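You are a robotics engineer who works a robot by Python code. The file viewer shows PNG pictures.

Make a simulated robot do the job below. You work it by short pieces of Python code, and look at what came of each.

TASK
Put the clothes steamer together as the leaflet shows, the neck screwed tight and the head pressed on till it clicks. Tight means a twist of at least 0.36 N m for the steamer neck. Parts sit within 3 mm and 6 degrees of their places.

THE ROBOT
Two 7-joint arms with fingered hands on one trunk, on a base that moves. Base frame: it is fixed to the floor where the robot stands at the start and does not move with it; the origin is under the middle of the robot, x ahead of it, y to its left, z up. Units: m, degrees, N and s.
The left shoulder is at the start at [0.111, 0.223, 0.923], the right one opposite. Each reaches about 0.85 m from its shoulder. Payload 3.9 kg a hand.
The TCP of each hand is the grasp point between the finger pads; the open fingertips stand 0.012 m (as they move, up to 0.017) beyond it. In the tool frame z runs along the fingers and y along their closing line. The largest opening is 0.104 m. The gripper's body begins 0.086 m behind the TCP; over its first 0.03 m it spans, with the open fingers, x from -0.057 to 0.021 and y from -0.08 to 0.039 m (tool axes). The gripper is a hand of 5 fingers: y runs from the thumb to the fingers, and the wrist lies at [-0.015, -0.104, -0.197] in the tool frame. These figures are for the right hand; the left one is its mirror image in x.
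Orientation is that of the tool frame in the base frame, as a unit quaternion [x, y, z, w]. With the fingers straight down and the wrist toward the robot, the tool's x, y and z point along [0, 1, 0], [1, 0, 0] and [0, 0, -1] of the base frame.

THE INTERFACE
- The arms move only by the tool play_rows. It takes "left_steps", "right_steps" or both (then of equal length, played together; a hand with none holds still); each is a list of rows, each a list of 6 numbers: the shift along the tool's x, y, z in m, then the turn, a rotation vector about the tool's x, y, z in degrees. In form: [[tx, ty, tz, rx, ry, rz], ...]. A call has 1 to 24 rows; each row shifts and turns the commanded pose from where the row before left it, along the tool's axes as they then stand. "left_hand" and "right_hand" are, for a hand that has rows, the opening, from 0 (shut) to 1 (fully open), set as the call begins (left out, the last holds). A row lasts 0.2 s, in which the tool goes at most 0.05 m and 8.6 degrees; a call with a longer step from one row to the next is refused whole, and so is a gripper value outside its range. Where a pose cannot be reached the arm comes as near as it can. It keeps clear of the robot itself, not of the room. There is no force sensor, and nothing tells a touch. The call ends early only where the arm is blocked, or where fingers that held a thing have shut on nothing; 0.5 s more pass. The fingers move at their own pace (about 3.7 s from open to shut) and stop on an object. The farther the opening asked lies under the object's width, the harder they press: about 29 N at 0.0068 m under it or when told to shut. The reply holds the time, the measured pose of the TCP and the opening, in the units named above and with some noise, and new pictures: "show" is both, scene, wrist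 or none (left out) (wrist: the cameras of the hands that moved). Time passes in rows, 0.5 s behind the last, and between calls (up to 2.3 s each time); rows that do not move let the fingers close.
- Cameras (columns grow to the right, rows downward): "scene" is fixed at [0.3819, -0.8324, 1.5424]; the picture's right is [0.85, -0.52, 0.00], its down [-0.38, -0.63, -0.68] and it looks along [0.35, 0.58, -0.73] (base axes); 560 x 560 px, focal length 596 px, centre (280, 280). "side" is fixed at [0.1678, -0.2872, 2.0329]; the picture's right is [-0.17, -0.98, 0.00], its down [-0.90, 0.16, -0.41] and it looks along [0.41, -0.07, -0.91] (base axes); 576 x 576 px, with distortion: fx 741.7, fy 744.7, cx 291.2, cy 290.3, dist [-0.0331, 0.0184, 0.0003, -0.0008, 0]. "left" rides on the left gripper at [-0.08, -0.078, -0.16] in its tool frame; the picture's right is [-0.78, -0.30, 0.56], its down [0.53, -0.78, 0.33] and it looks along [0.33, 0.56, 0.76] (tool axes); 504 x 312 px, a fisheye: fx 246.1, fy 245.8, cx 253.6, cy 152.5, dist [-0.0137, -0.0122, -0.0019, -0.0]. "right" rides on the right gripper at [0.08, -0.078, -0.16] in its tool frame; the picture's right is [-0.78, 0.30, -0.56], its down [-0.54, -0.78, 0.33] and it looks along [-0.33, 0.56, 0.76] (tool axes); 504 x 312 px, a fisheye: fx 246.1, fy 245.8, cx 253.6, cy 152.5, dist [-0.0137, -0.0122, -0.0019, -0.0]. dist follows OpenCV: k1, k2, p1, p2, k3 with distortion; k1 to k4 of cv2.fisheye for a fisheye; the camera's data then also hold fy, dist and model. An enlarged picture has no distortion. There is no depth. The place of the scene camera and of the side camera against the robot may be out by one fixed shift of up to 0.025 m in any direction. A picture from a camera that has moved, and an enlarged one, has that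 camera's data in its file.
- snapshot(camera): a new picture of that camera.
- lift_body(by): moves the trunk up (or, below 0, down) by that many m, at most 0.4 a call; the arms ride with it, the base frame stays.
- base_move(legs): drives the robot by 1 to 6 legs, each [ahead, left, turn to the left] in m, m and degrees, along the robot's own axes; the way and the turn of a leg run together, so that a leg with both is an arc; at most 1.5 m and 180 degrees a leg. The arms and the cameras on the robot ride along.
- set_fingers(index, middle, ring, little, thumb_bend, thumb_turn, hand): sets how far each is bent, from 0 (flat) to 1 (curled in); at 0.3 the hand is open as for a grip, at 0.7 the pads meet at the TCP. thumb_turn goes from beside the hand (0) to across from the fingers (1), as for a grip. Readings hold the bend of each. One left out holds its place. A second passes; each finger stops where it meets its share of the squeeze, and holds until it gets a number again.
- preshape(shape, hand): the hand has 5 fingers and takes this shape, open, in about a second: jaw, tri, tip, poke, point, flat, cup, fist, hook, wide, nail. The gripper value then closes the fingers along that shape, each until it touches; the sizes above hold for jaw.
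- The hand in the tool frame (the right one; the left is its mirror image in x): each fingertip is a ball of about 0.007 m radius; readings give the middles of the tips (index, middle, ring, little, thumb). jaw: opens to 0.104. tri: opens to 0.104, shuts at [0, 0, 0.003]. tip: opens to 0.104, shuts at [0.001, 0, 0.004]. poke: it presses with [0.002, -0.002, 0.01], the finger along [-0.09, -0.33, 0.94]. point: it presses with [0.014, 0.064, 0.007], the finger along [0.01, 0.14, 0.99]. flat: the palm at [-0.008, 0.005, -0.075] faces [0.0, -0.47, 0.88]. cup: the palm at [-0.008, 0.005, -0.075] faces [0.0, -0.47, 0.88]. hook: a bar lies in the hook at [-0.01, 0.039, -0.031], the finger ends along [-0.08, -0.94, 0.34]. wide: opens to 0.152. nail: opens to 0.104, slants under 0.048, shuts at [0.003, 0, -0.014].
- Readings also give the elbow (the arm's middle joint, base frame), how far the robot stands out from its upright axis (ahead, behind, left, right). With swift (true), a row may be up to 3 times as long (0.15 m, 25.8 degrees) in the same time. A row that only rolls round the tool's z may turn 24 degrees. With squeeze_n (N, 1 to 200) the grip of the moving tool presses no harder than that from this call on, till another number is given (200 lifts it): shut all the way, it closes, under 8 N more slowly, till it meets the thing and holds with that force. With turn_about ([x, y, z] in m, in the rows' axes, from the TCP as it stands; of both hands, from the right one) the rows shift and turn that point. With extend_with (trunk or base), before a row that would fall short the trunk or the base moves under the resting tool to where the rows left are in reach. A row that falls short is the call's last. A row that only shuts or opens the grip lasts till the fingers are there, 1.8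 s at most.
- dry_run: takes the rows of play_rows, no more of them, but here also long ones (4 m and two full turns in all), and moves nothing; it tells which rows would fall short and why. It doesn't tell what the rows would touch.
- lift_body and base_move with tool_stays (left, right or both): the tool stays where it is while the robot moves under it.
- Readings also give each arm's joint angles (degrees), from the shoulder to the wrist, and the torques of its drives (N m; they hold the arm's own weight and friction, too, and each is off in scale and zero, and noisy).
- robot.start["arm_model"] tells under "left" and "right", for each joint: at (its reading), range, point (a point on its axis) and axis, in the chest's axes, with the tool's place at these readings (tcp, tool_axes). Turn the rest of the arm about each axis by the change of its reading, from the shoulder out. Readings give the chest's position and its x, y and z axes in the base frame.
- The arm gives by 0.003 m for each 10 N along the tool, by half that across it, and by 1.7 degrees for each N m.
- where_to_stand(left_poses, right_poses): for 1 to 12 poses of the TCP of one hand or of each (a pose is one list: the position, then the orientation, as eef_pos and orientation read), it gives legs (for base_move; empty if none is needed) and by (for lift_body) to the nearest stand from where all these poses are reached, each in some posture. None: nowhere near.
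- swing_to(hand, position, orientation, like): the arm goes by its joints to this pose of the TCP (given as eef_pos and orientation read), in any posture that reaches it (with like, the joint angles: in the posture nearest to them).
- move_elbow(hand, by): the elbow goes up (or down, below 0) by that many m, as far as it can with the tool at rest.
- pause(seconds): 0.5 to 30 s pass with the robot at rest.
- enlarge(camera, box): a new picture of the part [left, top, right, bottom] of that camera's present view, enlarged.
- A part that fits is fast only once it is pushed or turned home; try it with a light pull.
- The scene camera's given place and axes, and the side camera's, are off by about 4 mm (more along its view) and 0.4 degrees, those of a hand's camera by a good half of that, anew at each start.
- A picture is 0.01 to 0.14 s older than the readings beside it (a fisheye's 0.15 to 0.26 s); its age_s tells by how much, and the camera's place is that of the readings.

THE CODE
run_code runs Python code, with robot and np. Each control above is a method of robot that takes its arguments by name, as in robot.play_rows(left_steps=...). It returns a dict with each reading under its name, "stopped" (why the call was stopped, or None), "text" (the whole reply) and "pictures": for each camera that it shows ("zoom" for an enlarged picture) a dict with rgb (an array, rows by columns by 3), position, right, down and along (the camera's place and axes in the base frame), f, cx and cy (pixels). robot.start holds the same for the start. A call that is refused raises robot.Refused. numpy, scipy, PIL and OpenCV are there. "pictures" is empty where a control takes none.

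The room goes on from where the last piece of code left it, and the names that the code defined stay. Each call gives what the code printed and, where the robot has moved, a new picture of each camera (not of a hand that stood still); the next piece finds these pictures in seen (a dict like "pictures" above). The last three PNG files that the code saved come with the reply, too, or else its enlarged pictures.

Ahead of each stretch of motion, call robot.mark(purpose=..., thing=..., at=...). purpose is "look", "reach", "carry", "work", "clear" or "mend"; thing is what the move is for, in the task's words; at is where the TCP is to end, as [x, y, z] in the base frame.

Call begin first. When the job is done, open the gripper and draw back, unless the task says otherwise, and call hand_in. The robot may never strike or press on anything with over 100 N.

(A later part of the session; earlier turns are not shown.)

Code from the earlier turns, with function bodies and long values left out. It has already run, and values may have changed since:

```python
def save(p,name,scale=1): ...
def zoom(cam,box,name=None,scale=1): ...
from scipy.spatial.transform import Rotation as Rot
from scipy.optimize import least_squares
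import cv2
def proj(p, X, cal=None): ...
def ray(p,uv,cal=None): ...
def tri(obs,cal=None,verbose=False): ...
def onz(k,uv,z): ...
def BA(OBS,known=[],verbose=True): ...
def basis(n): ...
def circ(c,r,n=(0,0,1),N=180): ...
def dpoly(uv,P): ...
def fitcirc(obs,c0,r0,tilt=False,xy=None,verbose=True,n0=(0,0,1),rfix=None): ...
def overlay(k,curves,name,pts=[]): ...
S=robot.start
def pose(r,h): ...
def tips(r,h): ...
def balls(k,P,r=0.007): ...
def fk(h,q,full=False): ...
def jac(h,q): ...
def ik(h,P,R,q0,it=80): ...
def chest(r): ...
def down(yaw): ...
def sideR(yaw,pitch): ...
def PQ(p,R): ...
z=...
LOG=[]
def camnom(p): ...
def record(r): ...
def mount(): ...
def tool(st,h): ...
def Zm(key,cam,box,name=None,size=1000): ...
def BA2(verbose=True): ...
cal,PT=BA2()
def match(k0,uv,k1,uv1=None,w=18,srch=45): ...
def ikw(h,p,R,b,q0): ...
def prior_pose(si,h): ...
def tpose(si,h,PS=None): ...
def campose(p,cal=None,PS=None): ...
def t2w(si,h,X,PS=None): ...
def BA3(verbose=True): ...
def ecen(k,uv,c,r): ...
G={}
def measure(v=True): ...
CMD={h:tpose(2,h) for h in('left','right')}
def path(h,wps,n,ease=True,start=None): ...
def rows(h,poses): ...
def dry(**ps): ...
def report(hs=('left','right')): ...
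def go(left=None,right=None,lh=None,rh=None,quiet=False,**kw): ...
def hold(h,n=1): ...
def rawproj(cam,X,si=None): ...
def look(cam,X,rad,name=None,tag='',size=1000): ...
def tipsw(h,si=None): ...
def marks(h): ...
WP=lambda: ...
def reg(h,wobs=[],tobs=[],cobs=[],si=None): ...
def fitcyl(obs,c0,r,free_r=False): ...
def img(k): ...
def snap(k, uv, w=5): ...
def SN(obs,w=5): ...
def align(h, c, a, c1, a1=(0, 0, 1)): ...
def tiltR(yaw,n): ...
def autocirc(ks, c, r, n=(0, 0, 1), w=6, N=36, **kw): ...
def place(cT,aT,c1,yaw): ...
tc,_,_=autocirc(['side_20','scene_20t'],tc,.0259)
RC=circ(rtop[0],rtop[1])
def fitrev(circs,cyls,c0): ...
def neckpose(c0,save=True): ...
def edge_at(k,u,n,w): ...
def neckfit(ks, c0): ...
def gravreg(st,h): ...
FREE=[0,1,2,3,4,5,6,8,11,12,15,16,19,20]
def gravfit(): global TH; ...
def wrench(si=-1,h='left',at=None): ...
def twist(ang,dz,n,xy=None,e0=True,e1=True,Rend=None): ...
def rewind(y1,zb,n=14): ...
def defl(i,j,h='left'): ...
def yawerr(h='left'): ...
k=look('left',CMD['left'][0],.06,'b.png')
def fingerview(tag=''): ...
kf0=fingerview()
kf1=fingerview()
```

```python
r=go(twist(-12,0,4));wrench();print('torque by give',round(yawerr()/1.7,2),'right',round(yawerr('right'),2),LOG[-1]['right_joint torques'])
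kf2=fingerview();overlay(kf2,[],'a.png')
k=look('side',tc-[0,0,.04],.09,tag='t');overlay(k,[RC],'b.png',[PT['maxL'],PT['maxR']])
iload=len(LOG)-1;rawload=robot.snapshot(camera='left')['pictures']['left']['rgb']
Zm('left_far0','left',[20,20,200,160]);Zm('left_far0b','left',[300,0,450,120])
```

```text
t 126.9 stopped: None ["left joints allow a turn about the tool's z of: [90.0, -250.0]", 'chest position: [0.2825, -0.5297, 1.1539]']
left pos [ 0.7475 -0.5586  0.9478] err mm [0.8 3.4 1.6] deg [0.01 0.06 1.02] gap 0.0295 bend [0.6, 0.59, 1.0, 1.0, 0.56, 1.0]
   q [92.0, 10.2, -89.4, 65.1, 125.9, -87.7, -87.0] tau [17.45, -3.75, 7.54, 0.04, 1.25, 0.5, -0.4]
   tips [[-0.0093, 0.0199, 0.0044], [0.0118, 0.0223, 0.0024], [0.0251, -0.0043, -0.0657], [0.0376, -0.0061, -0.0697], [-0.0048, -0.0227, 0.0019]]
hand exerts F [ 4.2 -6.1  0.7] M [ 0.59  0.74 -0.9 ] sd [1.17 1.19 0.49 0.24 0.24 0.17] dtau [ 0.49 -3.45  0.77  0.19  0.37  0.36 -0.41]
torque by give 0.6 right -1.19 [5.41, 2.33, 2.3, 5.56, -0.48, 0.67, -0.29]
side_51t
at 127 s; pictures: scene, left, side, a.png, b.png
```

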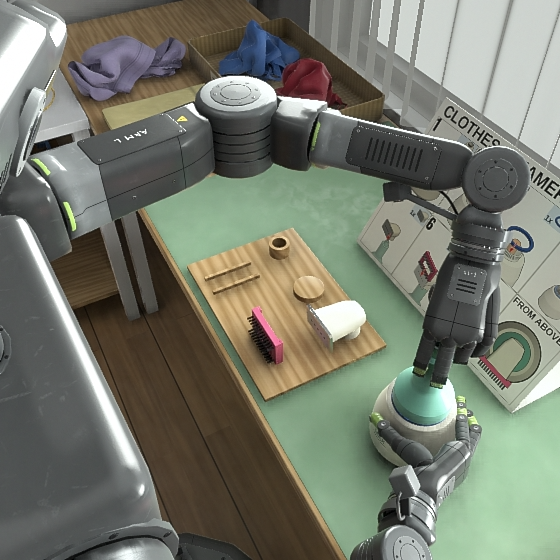

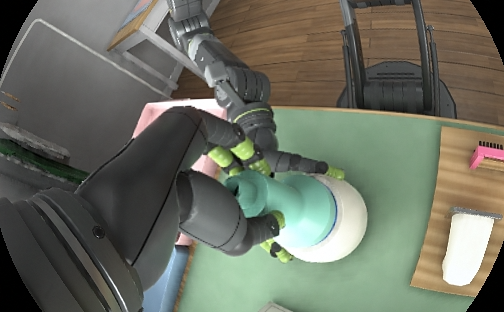

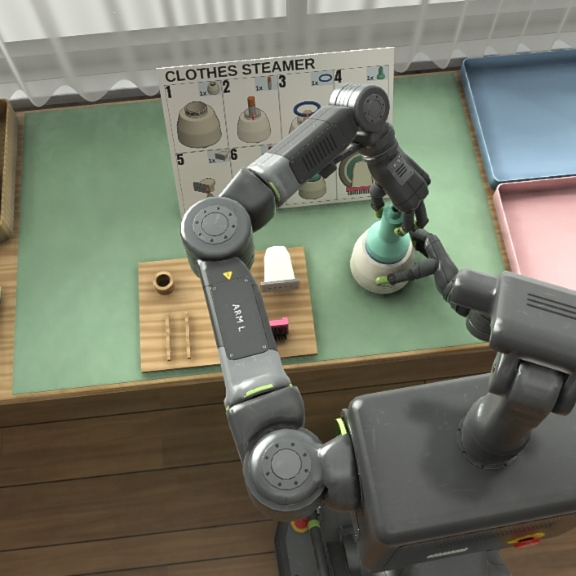

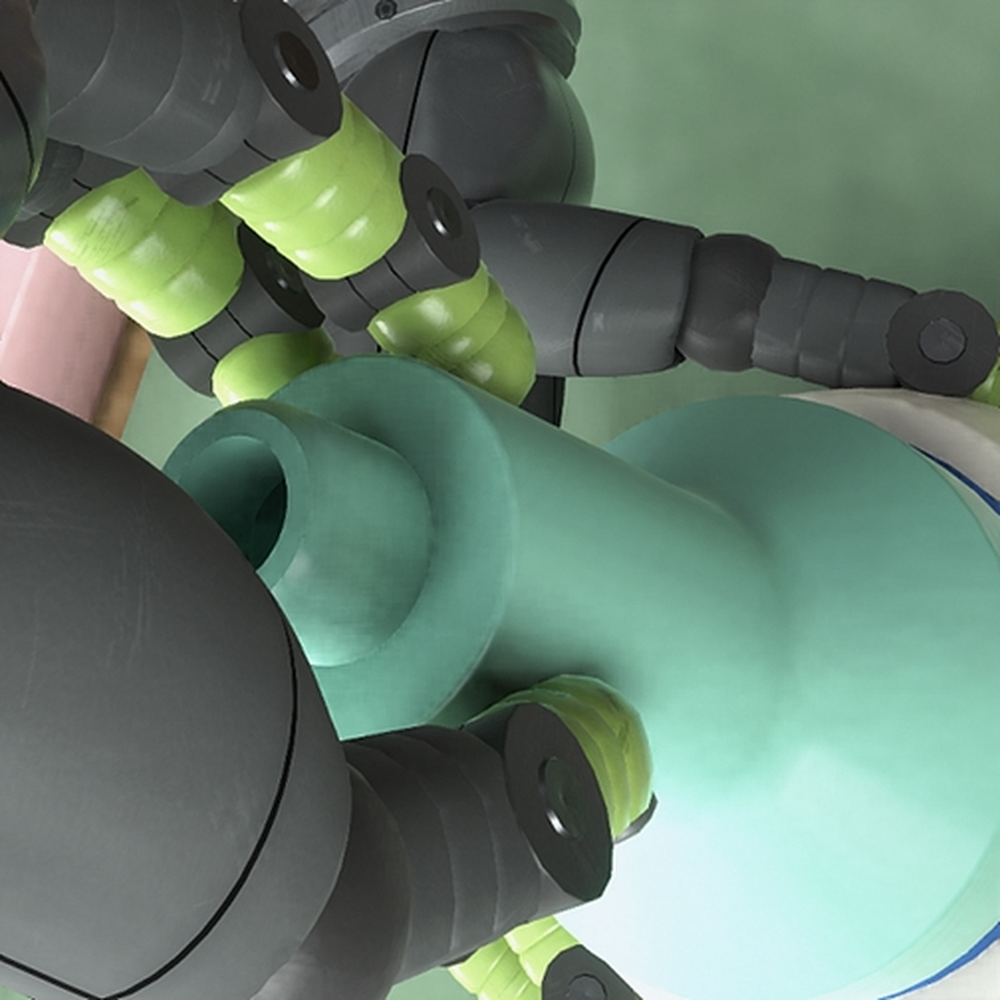

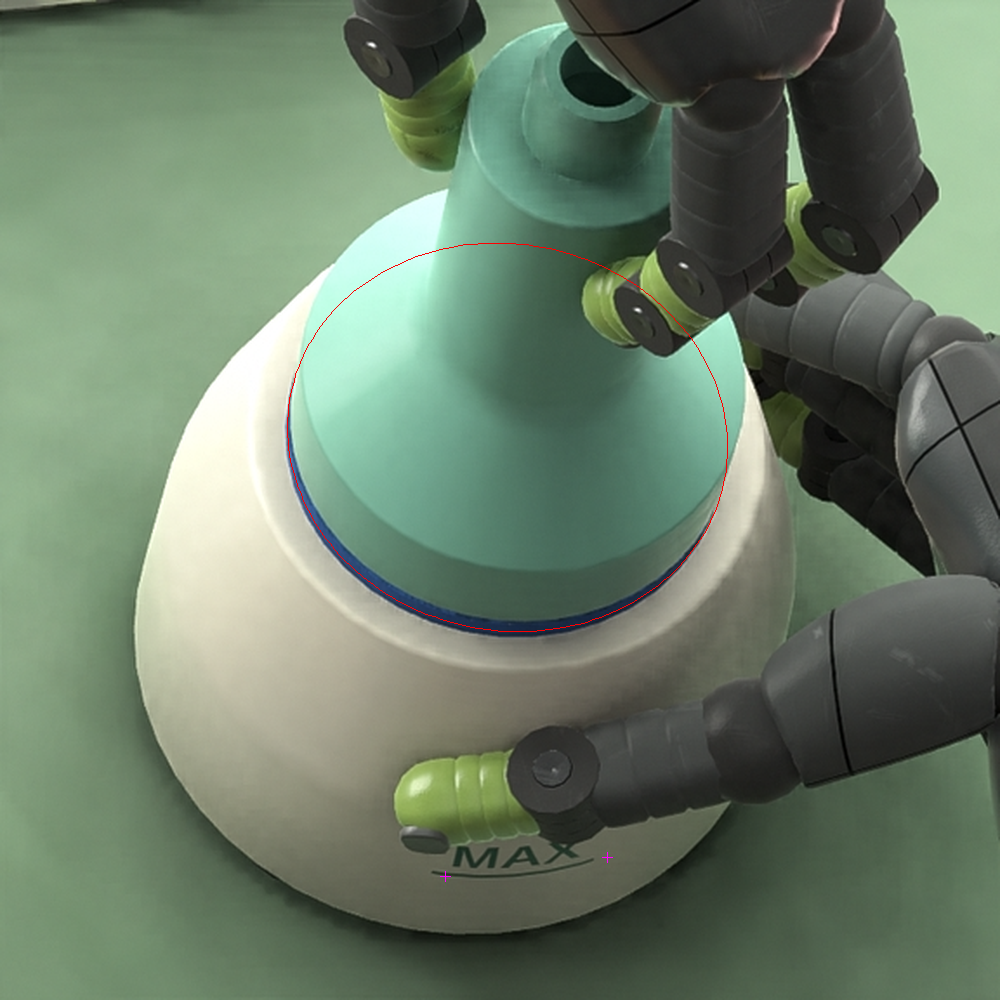

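```python
p,R=CMD['left']
robot.mark(purpose='clear',thing='steamer neck',at=[float(p[0]),float(p[1]),1.005])
r=go(hold('left',2),lh=0.62);FREE.append(len(LOG)-1);gravfit()
defl(iload,len(LOG)-1);defl(iload,len(LOG)-1,'right');wrench(iload)
k=look('side',tc-[0,0,.04],.09,tag='t');overlay(k,[RC],'a.png',[PT['maxL'],PT['maxR']])
hc=G['hsock'][0];print(hc)
look('left',hc+[-.03,0,.03],.07,'b.png',tag='h');look('right',hc+[-.02,0,.03],.07,'c.png',tag='h')
```

```text
t 129.3 stopped: None ["left joints allow a turn about the tool's z of: [90.0, -250.0]", 'chest position: [0.2826, -0.5333, 1.1549]']
left pos [ 0.748  -0.5614  0.9472] err mm [1.3 0.6 1. ] deg [-0.07  0.11  0.12] gap 0.0642 bend [0.45, 0.45, 0.95, 0.96, 0.45, 0.99]
   q [91.9, 9.7, -89.4, 64.5, 125.9, -88.2, -87.8] tau [16.81, -0.05, 6.6, -0.26, 0.87, 0.16, -0.02]
   tips [[-0.0088, 0.0391, 0.0037], [0.0089, 0.0391, 0.0035], [0.024, -0.0073, -0.0561], [0.0357, -0.0079, -0.0616], [-0.0001, -0.0401, 0.0022]]
grav res [0.4033 0.5572 0.1716 0.1683 0.0554 0.0339 0.0189]
left 51 52 turn deg [ 0.08 -0.06  0.89] => N m [-0.05  0.03 -0.52] dtau [ 0.64 -3.7   0.94  0.3   0.38  0.34 -0.38]
right 51 52 turn deg [-0.09  0.06 -0.4 ] => N m [ 0.05 -0.04  0.24] dtau [-0.52 -0.99 -0.32  0.51 -0.12  0.16 -0.06]
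hand exerts F [ 4.2 -6.1  0.7] M [ 0.59  0.74 -0.91] sd [1.17 1.19 0.49 0.24 0.24 0.17] dtau [ 0.5  -3.46  0.78  0.2   0.37  0.35 -0.41]
side_52t [ 0.7783 -0.3635  0.7691]
left_52h right_52h
at 129 s; pictures: scene, left, side, a.png, b.png, c.png
```

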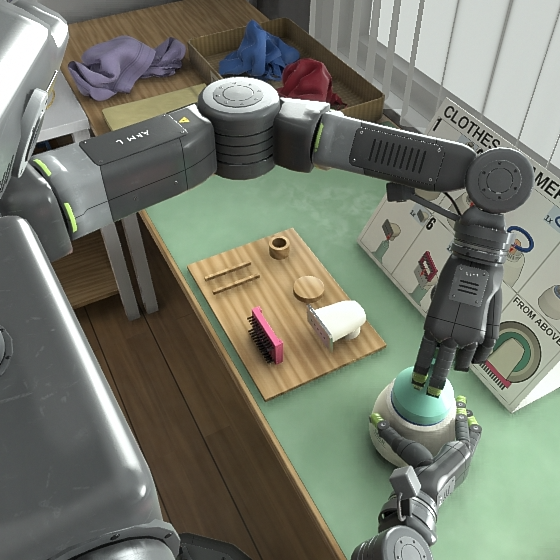

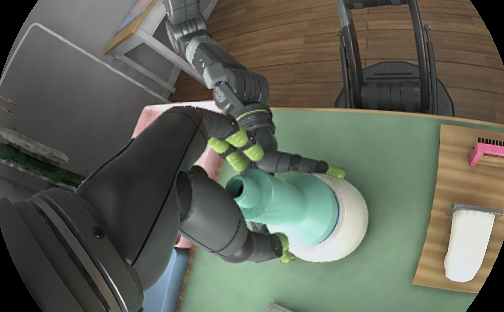

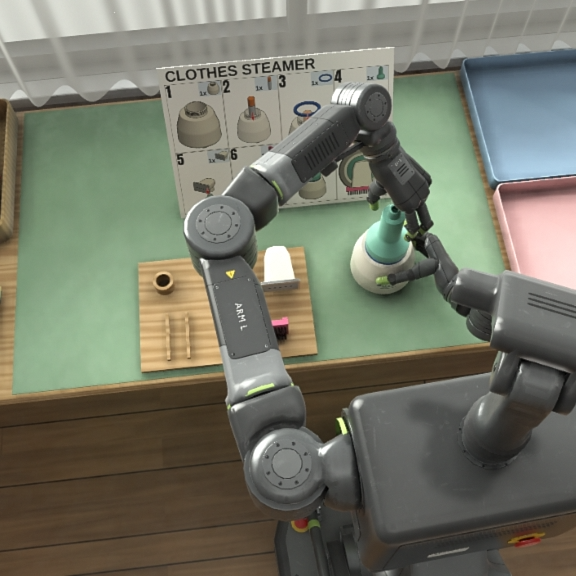

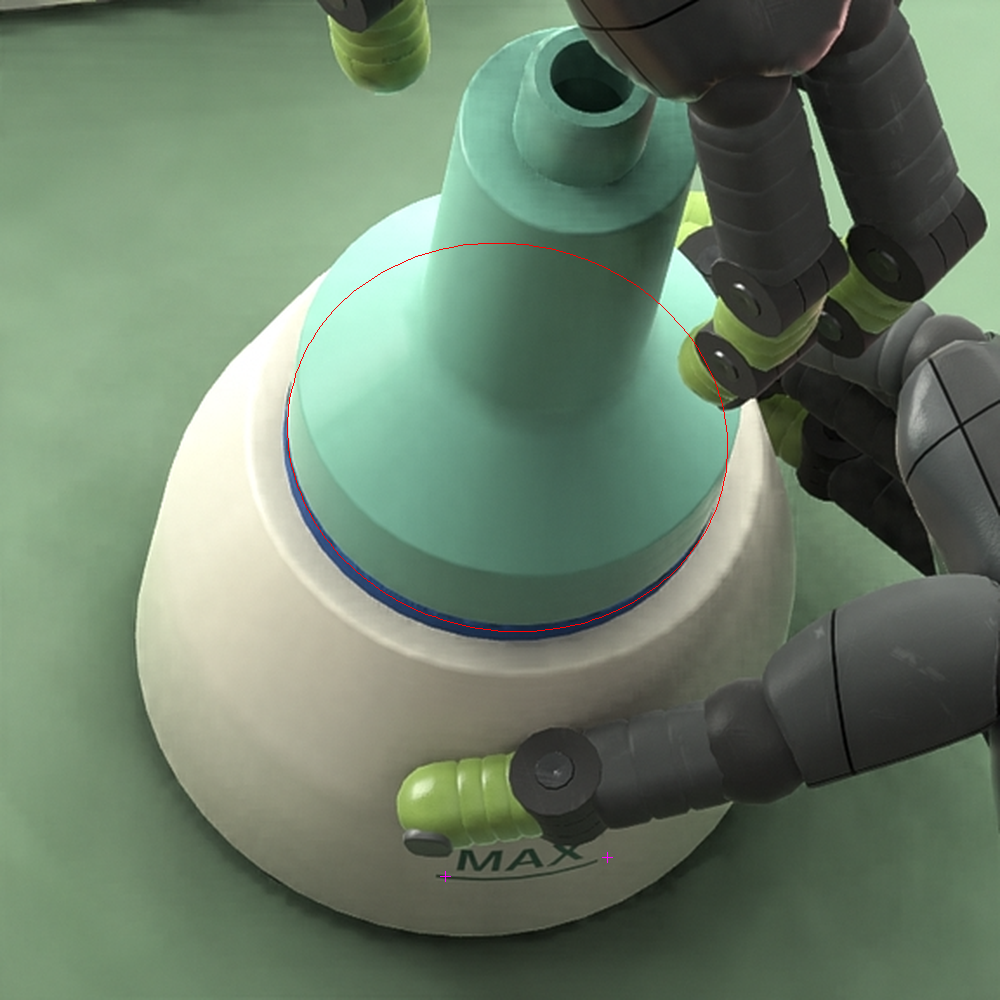

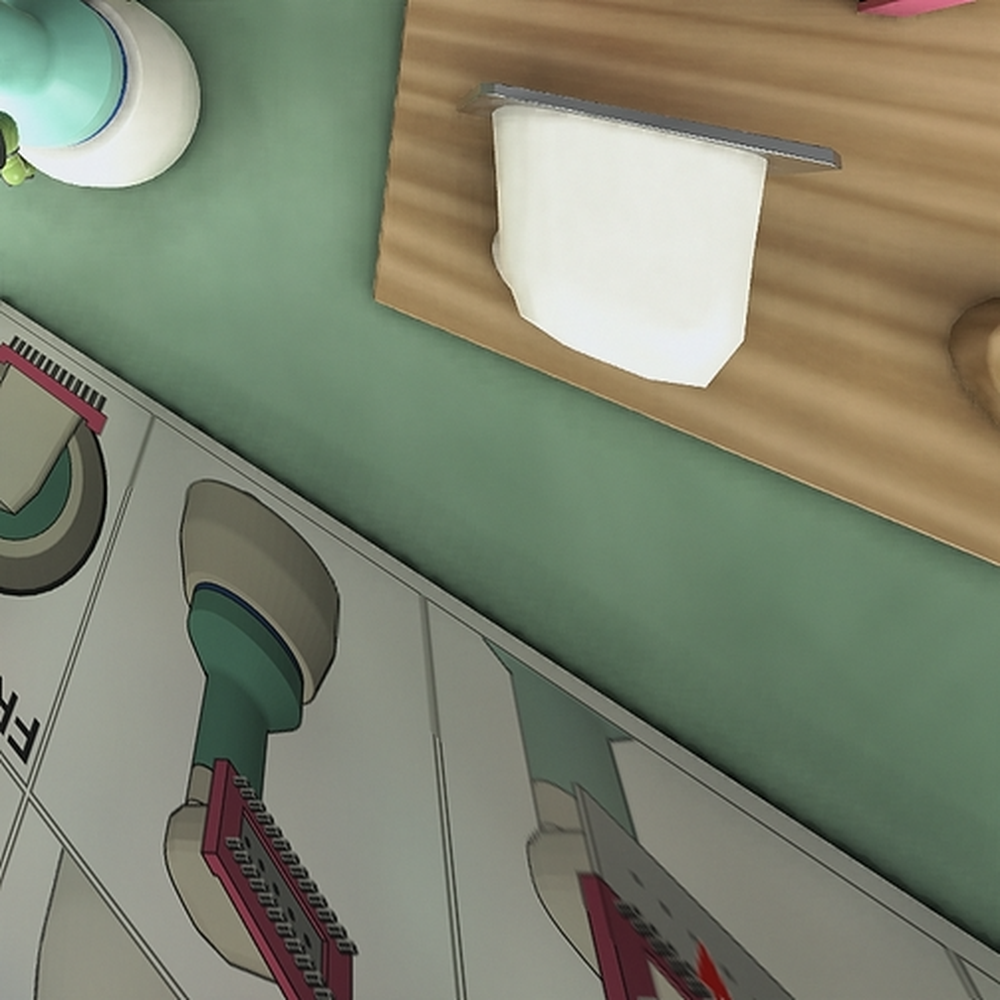

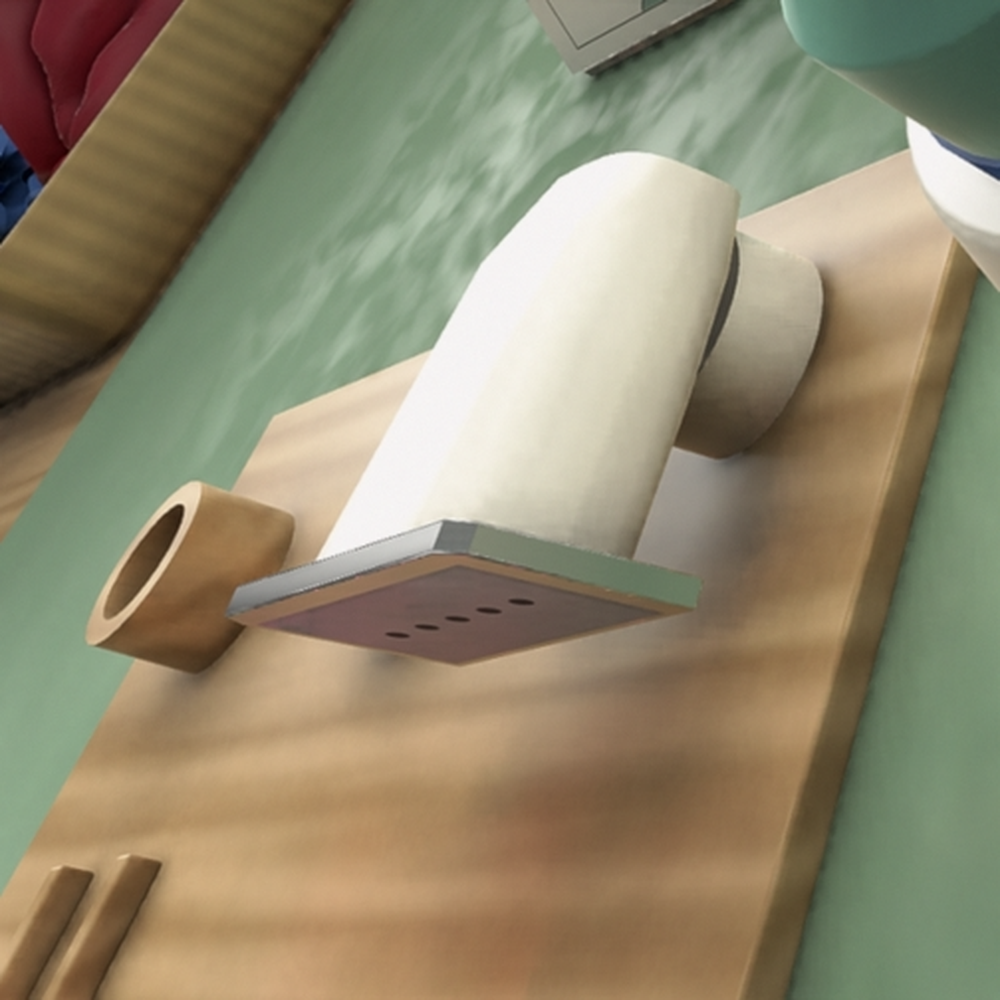

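```python
rawfree=robot.snapshot(camera='left')['pictures']['left']['rgb']
for i in(49,50,51,52): print(i,LOG[i]['chest position'],LOG[i]['chest axes'],LOG[i]['robot x, y, heading'],LOG[i]['left_orientation'])
def fkw(i,h='left'):
    P,R=fk(h,LOG[i][h+'_joint angles']);c,C=chest(LOG[i]);return c+C@P,C@R
a_,b_=fkw(51),fkw(52);print('fk diff',1000*(a_[0]-b_[0]),np.degrees(Rot.from_matrix(a_[1]@b_[1].T).as_rotvec()))
g0=cv2.cvtColor(rawfree,cv2.COLOR_RGB2GRAY);g1=cv2.cvtColor(rawload,cv2.COLOR_RGB2GRAY)
P0=cv2.goodFeaturesToTrack(g0,600,0.005,5);P1,stt,err=cv2.calcOpticalFlowPyrLK(g0,g1,P0,None,winSize=(11,11),maxLevel=2)
P0=P0[stt[:,0]==1,0];P1=P1[stt[:,0]==1,0]
pp=S['pictures']['left'];K=np.array([[pp['f'],0,pp['cx']-.5],[0,pp['fy'],pp['cy']-.5],[0,0,1]])
def und(P):
    x=cv2.fisheye.undistortPoints(P[:,None].astype(np.float64),K,np.array(pp['dist'],float))[:,0];d=np.c_[x,np.ones(len(x))];return d/np.linalg.norm(d,axis=1,keepdims=True)
t,Rc=campose({'cam':'left','st':52});d0=und(P0)@Rc.T;d1=und(P1)@Rc.T
sel=[];X=[]
for i,(u,v) in enumerate(P0):
    if u>412 and 110<v<295 and not(u>440 and v>195 and v<285) and not (u>465 and v<170): z=.7685
    elif 280<u<410 and 100<v<122: z=.762
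    elif (230<u<335 and v<95) or (415<u<470 and v<100): z=0
    elif u<160 and v<110: z=None
    else: continue
    sel.append(i);X.append(t+d0[i]*((z-t[2])/d0[i,2] if z is not None else 2.0))
X=np.array(X);D=d1[sel]
def res(x):
    v=X-(t+x[:3]);v/=np.linalg.norm(v,axis=1,keepdims=True);return 246*(v-D@Rot.from_rotvec(x[3:]).as_matrix().T).ravel()
s=least_squares(res,np.zeros(6),x_scale=.001,loss='cauchy',f_scale=.15)
print(len(X),'cam move mm',1000*s.x[:3],'turn deg',np.degrees(s.x[3:]),'med res',np.median(abs(res(s.x))))
print('tcp move',1000*(s.x[:3]+np.cross(s.x[3:],tpose(52,'left')[0]-t)))
```

```text
49 [0.2835, -0.5324, 1.1544] [[0.9984, 0.0024, -0.056], [-0.0023, 1.0, 0.001], [0.056, -0.0009, 0.9984]] [0.294, -0.5322, 0.2] [0.985, -0.172, 0.002, 0.0]
50 [0.2831, -0.5323, 1.1547] [[0.9985, 0.0024, -0.0555], [-0.0023, 1.0, 0.0009], [0.0555, -0.0008, 0.9985]] [0.2939, -0.5322, 0.2] [0.943, -0.333, 0.001, 0.001]
51 [0.2825, -0.5297, 1.1539] [[0.9985, 0.0025, -0.0549], [-0.0025, 1.0, 0.0003], [0.0549, -0.0002, 0.9985]] [0.2939, -0.5321, 0.2] [0.902, -0.431, -0.002, 0.001]
52 [0.2826, -0.5333, 1.1549] [[0.9985, 0.0023, -0.0553], [-0.0023, 1.0, 0.0011], [0.0553, -0.001, 0.9985]] [0.2939, -0.5321, 0.2] [0.9, -0.437, -0.001, 0.0]
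fk diff [0.1611 4.9017 0.0359] [ 0.0059 -0.0584  0.8521]
105 cam move mm [-2.848   1.547  -0.3153] turn deg [-0.0548 -0.0441  1.0895] med res 0.14673251527262438
tcp move [-0.6102  1.1063 -0.2205]
at 129 s; pictures: none, as the robot has not moved
```

```python
reg('right',wobs=[('right_52h',(397,635),PT['h1']),('right_52h',(457,619),PT['h3']),('right_52h',(521,602),PT['h5']),('right_52h',(274,415),PT['bFL']),('right_52h',(57,866),PT['railF'])])
hy=np.degrees(np.arctan2(*(PT['h1']-PT['h5'])[[1,0]]))-90;print('head yaw',hy)
def Rz(a): return Rot.from_euler('z',a,degrees=True).as_matrix()
H0=PT['h3'].copy()
def hl(X): return np.round(1000*Rz(hy).T@(X-H0),1)
print('socket',hl(hc))
for n,o in dict(
 topR_front=[('scene_head',(402,625)),('right_52h',(434,550))],sideR_front=[('scene_head',(413,648)),('right_52h',(471,553))],
 topR_back=[('scene_head',(425,612)),('right_52h',(442,520))],sideR_back=[('scene_head',(437,637)),('right_52h',(478,523))],
 botR_front=[('scene_head',(416,799)),('right_52h',(697,607)),('right_c',(765,571))],botR_back=[('scene_head',(440,787)),('right_52h',(701,578))],
 topL_front=[('scene_head',(174,309)),('right_52h',(226,615)),('left_c',(560,484))],topL_back=[('scene_head',(196,299)),('right_52h',(235,591)),('left_c',(549,473))],
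 botL_front=[('left_c',(531,612)),('right_52h',(462,667)),('right_c',(516,357))],
 ).items(): print(n,hl(tri(o)))
for n,uv in dict(kinkL=(383,168),kinkR=(612,137),frontL=(383,375),frontR=(660,350),rearL=(405,82),rearR=(573,64)).items(): print(n,hl(onz('side_head',uv,.8072)))
by=np.degrees(np.arctan2(*(PT['brL']-PT['brR'])[[1,0]]))-90;B0=(PT['brL']+PT['brR'])/2;print('brush yaw',by,B0)
def bl(X): return np.round(1000*Rz(by).T@(X-B0),1)
for n,o in dict(
 frontR=[('side_head',(600,759)),('scene_brush',(548,618)),('left_c',(985,538))],
 backR=[('side_head',(593,698)),('scene_brush',(625,588)),('left_c',(938,512)),('right_c',(587,556))],
 lipR=[('side_head',(546,704)),('scene_brush',(597,547)),('left_c',(889,540))],
 seamR=[('side_head',(595,713)),('scene_brush',(606,597)),('left_c',(949,518))],
 backL=[('side_head',(173,741)),('scene_brush',(380,216)),('left_c',(549,749)),('right_c',(255,280))],
 lipL=[('side_head',(221,736)),('scene_brush',(406,253)),('left_c',(588,725))],
 botR_front=[('scene_brush',(552,818)),('right_c',(473,716))],botL_front=[('left_c',(568,901)),('right_c',(159,464))]).items(): print(n,bl(tri(o)))
Zm('scene_b2','scene',[262,325,302,365],'a.png');look('right',B0-[0,0,.02],.06,'b.png',tag='b');Zm('left_b2','left',[455,130,504,180],'c.png')
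```

```text
right reg [ 0.75   -0.5633  0.823 ] vs cmd mm [ 3.1 -1.6  3.3] deg [ 0.19 -0.32 -0.81] res [ 0.  -0.1 -0.  -0.1  0.   0.   1.5 -0.1 -0.9  0.2]
head yaw -3.4805569524029494
socket [ 59.    0.2 -38. ]
topR_front [ -1.5 -35.2  23.1]
sideR_front [ -0.5 -36.6  18.4]
topR_back [  2.3 -35.2  24. ]
sideR_back [  3.2 -37.3  19.6]
botR_front [  2.8 -37.1 -20.4]
botR_back [  6.6 -37.5 -19.4]
topL_front [-1.4 34.2 22.5]
topL_back [ 2.5 34.1 23.3]
botL_front [  2.3  36.7 -20.5]
kinkL [61.8 23.6  0.1]
kinkR [ 63.7 -24.    0.1]
frontL [14.9 28.   0.1]
frontR [ 14.3 -28.4   0.1]
rearL [81.1 17.2  0.1]
rearR [ 81.5 -17.7   0.1]
brush yaw -3.6320108873308783 [ 0.6437 -0.3204  0.819 ]
frontR [ -0.  -41.2   0.5]
backR [ 12.9 -41.4   0.5]
lipR [ 13.  -32.1   0. ]
seamR [  9.7 -41.4   0.3]
backL [12.9 41.3 -0.1]
lipL [12.9 32.1  0.2]
botR_front [  0.4 -41.2 -49.6]
botL_front [  0.4  41.3 -49.9]
right_52b
at 129 s; pictures: a.png, b.png, c.png
```

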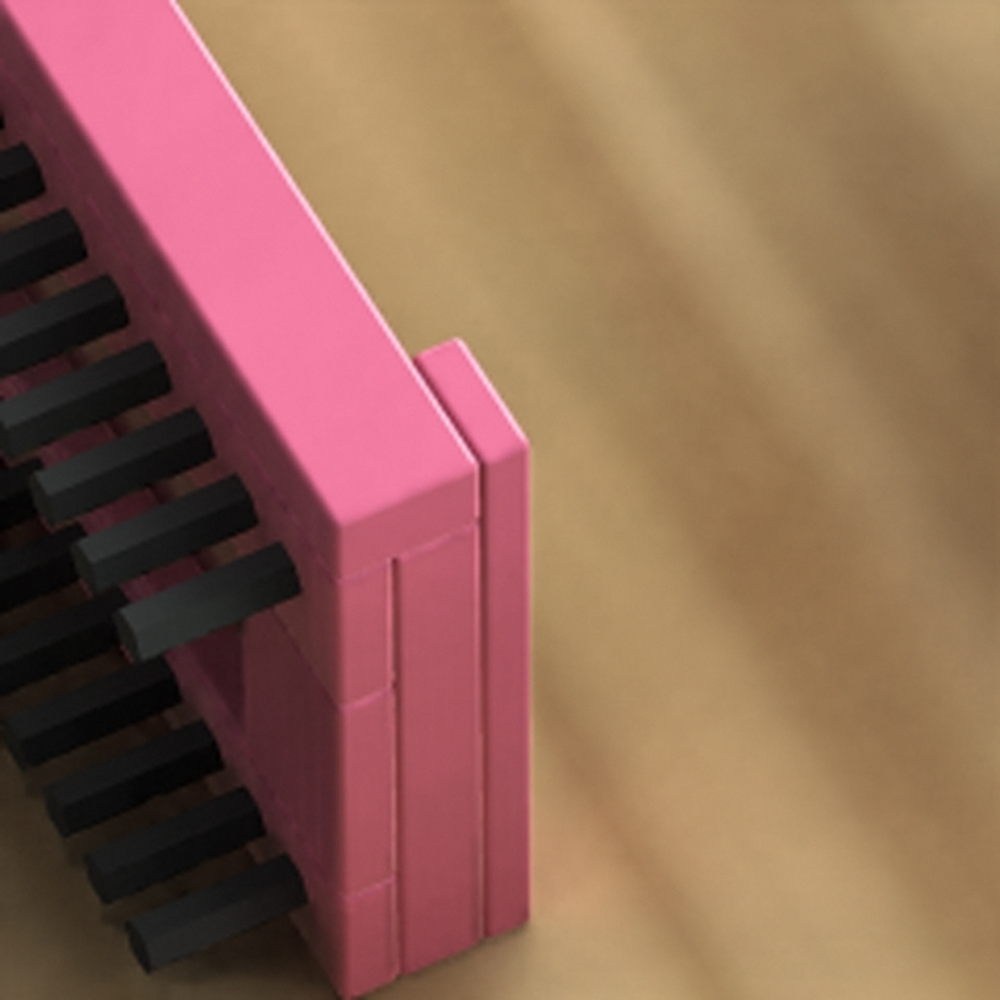

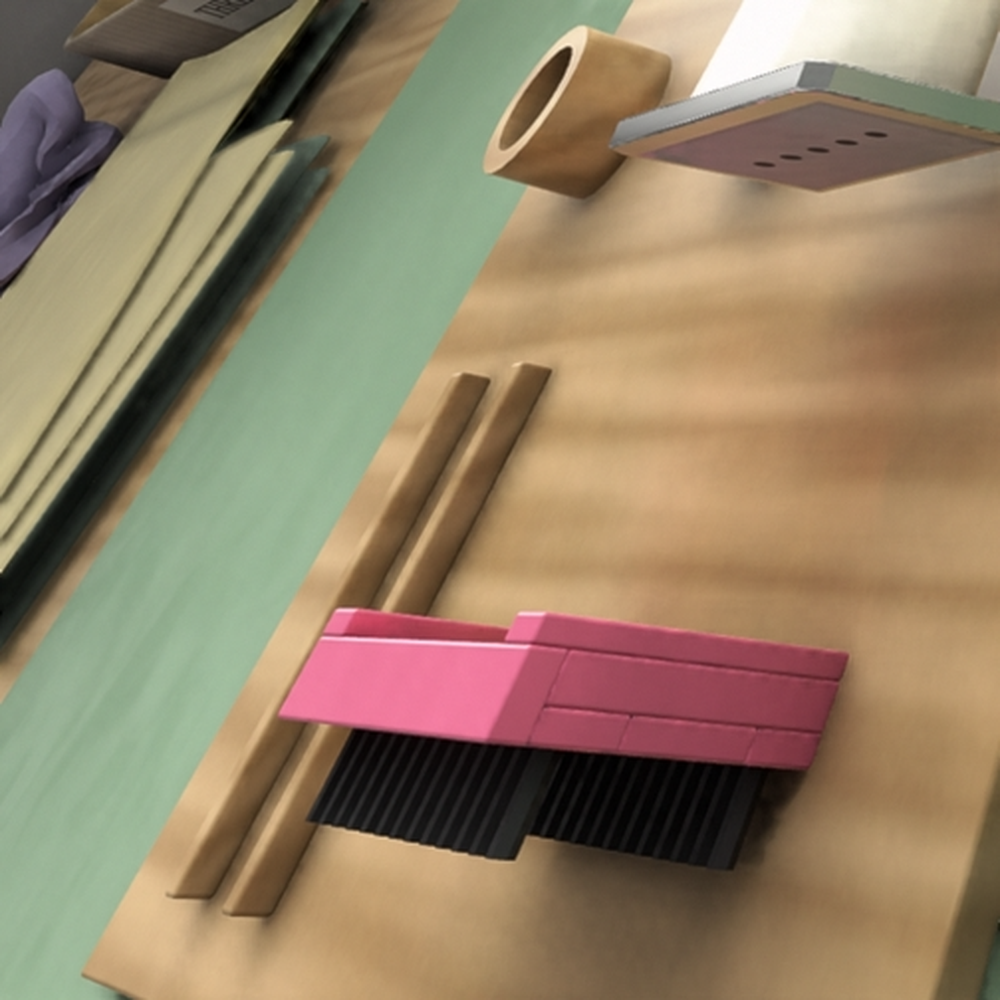

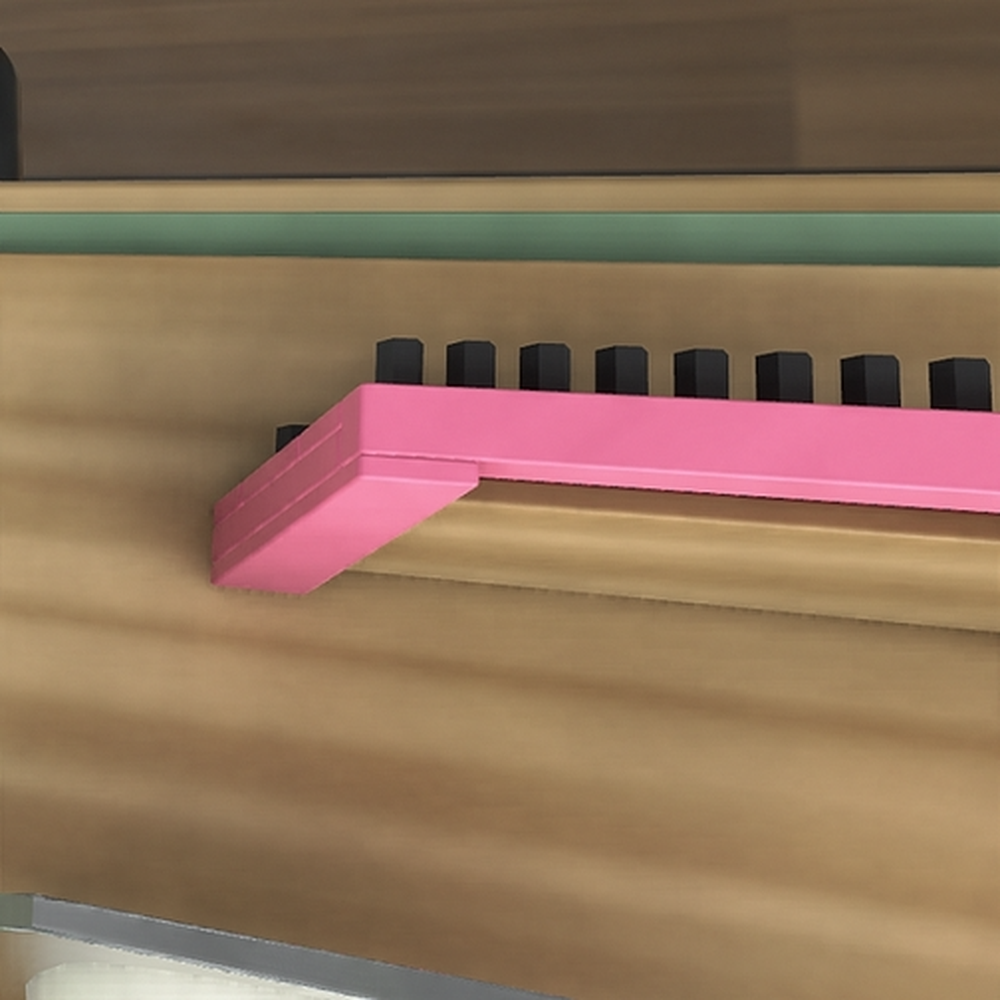

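```python
so=SN({'scene_head':[(602,660),(535,644),(700,612),(660,645)],'left_c':[(490,536),(456,521),(525,533)],'right_52h':[(823,295),(803,370),(765,435),(722,459)]},3)
sc,sr,sn=fitcirc(so,hc,.019,tilt=True)
c_,a_=fitcyl(SN({'right_52h':[(755,238),(800,257),(680,447),(705,456)],'scene_head':[(719,540),(718,570)],'left_c':[(454,470),(452,500)]},3),sc,.019,True)
RH=Rz(hy)@Rot.from_euler('y',-5.5,degrees=True).as_matrix();print(RH[:,2])
sc,sr,_=fitcirc(so,hc,.019,n0=RH[:,2]);print('socket in head frame',1000*RH.T@(sc-H0))
PLATE=np.array([[0,37,-20.7],[0,37,19],[0,34.5,23],[0,-34.5,23],[0,-37,19],[0,-37,-20.7],[0,37,-20.7]])/1000
def headcurves(H,R,SK):
    return [H+PLATE@R.T,H+(PLATE+[.004,0,0])@R.T,circ(H+R@SK,.019,R[:,2]),circ(H+R@(SK+[0,0,.02]),.019,R[:,2])]
SK=RH.T@(sc-H0);SK[1]=0
overlay('right_52h',headcurves(H0,RH,SK),'a.png');overlay('scene_head',headcurves(H0,RH,SK),'b.png');overlay('left_c',headcurves(H0,RH,SK),'c.png')
```

```text
c [ 0.7782 -0.3639  0.7709] r 0.0199 n [-0.0882  0.0247  0.9958] rms 2.1
cyl [ 0.778  -0.3637  0.7709] axis [-0.0812  0.0209  0.9965] r 0.0199 res [-0.09 -0.43 -0.04  0.01  0.3   0.18  0.02  0.06]
[-0.0957  0.0058  0.9954]
c [ 0.7783 -0.3637  0.7712] r 0.0201 n [-0.0957  0.0058  0.9954] rms 2.1
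socket in head frame [ 55.2521  -0.0123 -41.3901]
at 129 s; pictures: a.png, b.png, c.png
```

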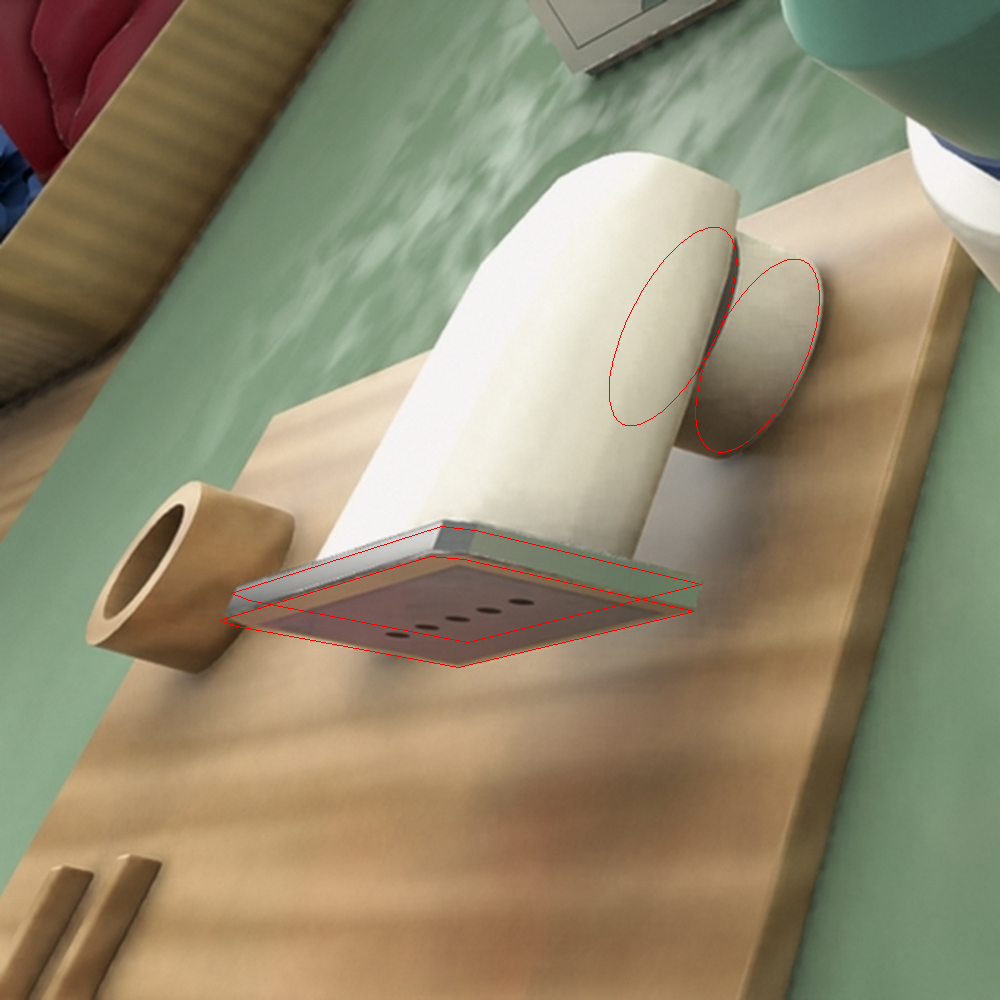

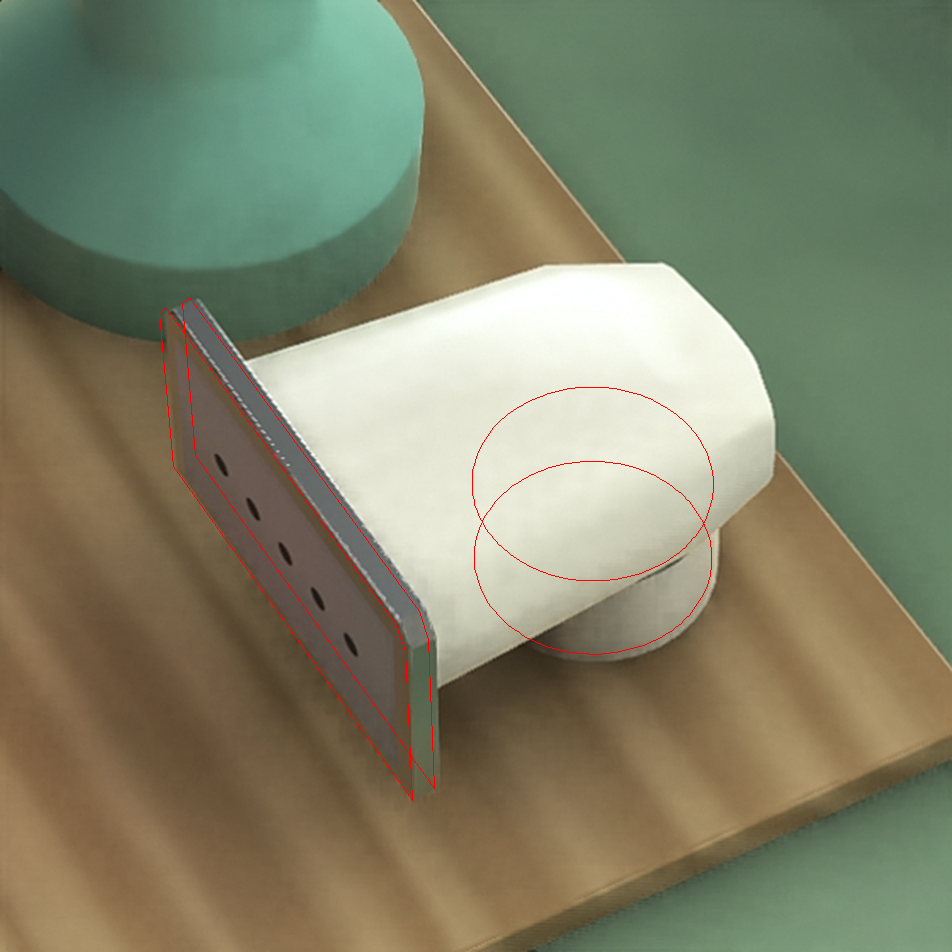

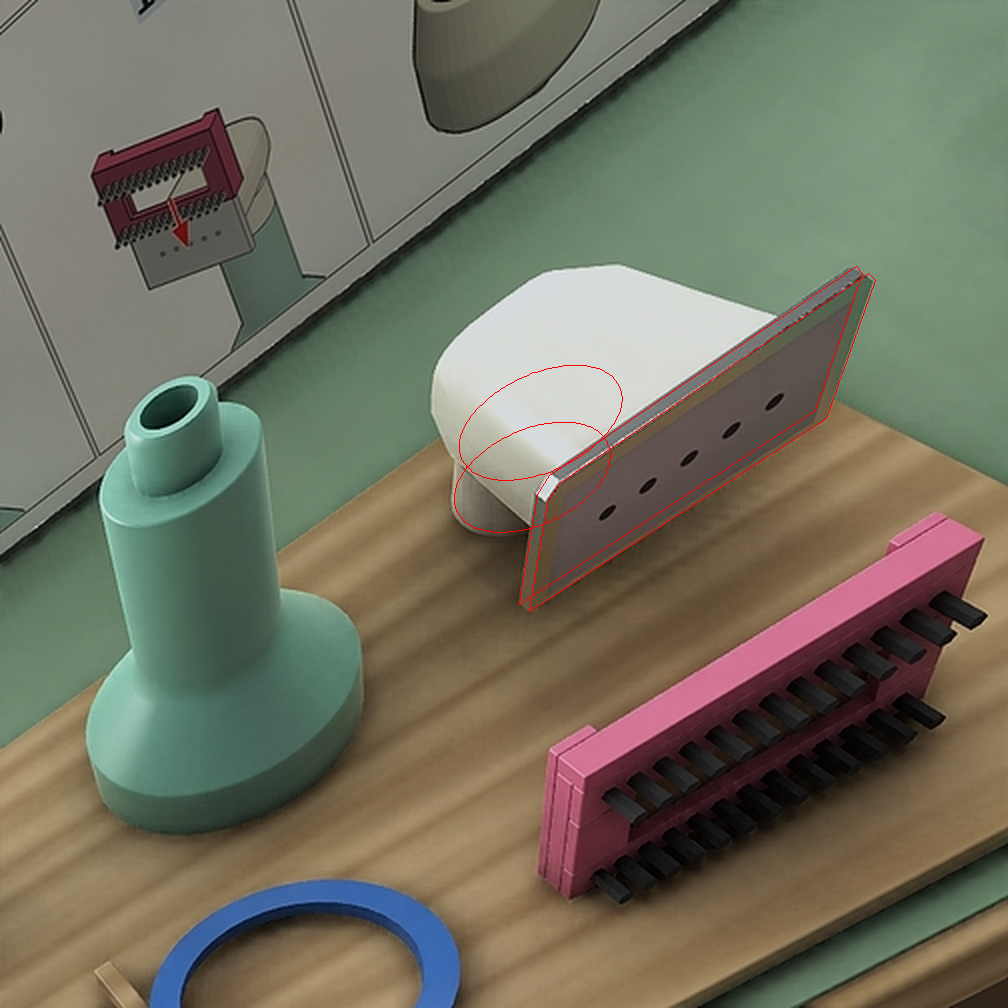

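```python
PLATE[:,0]=.0006;SK=np.array([.0553,0,-.0414])
def headcurves(H,R,SK=SK):
    return [H+PLATE@R.T,H+(PLATE+[.004,0,0])@R.T,circ(H+R@SK,.02,R[:,2]),circ(H+R@(SK+[0,0,.019]),.02,R[:,2])]
Rg=RH@down(-90);BIAS=np.array([.0008,.0012,.0006])
pg=H0+RH@np.array([.0515,0,.0045])-BIAS
p,R=CMD['left']
robot.mark(purpose='reach',thing='steamer head',at=[float(x) for x in pg])
PL=path('left',[(p+[0,0,.042],down(-136)),(p+[.004,.05,.062],down(-122)),(pg+RH[:,2]*.12+[0,-.03,0],RH@down(-96)),(pg+RH[:,2]*.045,Rg),(pg,Rg)],20)
dry(left=PL)
r=go(PL,lh=0.68);FREE.append(len(LOG)-1);gravfit()
k=look('scene',pg+[0,0,.03],.1);overlay(k,balls(k,tipsw('left'))+headcurves(H0,RH),'a.png',marks('left'))
k=look('left',pg-[.02,0,0],.065);overlay(k,balls(k,tipsw('left'))+headcurves(H0,RH),'b.png',WP())
k=look('right',pg-[.02,0,0],.065);overlay(k,balls(k,tipsw('left'))+headcurves(H0,RH),'c.png',WP())
ksp=[look(c,[tc[0],tc[1],.965],.04,tag='s') for c in('scene','side','right')];kst=[look(c,tc-[0,0,.04],.09,tag='t') for c in('scene','side')]
```

```text
left_steps 20 max step 0.0284 4.71
every row is in reach
left fingertips at the last pose, as now bent (base frame): [[0.76, -0.402, 0.813], [0.778, -0.403, 0.814], [0.79, -0.357, 0.875], [0.801, -0.357, 0.883], [0.774, -0.323, 0.814]]
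t 134.4 stopped: None ["left joints allow a turn about the tool's z of: [130.0, -30.0]", 'chest position: [0.2817, -0.5304, 1.1556]']
left pos [ 0.7711 -0.3631  0.8165] err mm [1.7 1.3 0.6] deg [ 0.21  0.01 -0.12] gap 0.0698 bend [0.43, 0.43, 0.95, 0.96, 0.43, 0.99]
   q [80.8, 48.3, -96.7, 89.8, 114.3, -50.1, -68.4] tau [14.4, 0.75, 7.34, 0.26, 0.52, 0.42, 0.04]
   tips [[-0.009, 0.0412, 0.0046], [0.0084, 0.042, 0.0037], [0.024, -0.0073, -0.0561], [0.0357, -0.0079, -0.0616], [-0.0001, -0.0433, 0.0027]]
grav res [0.4028 0.544  0.1782 0.171  0.0556 0.0356 0.0197]
scene_53 left_53 right_53 scene_53s side_53s right_53s scene_53t side_53t
at 134 s; pictures: scene, left, side, a.png, b.png, c.png
```

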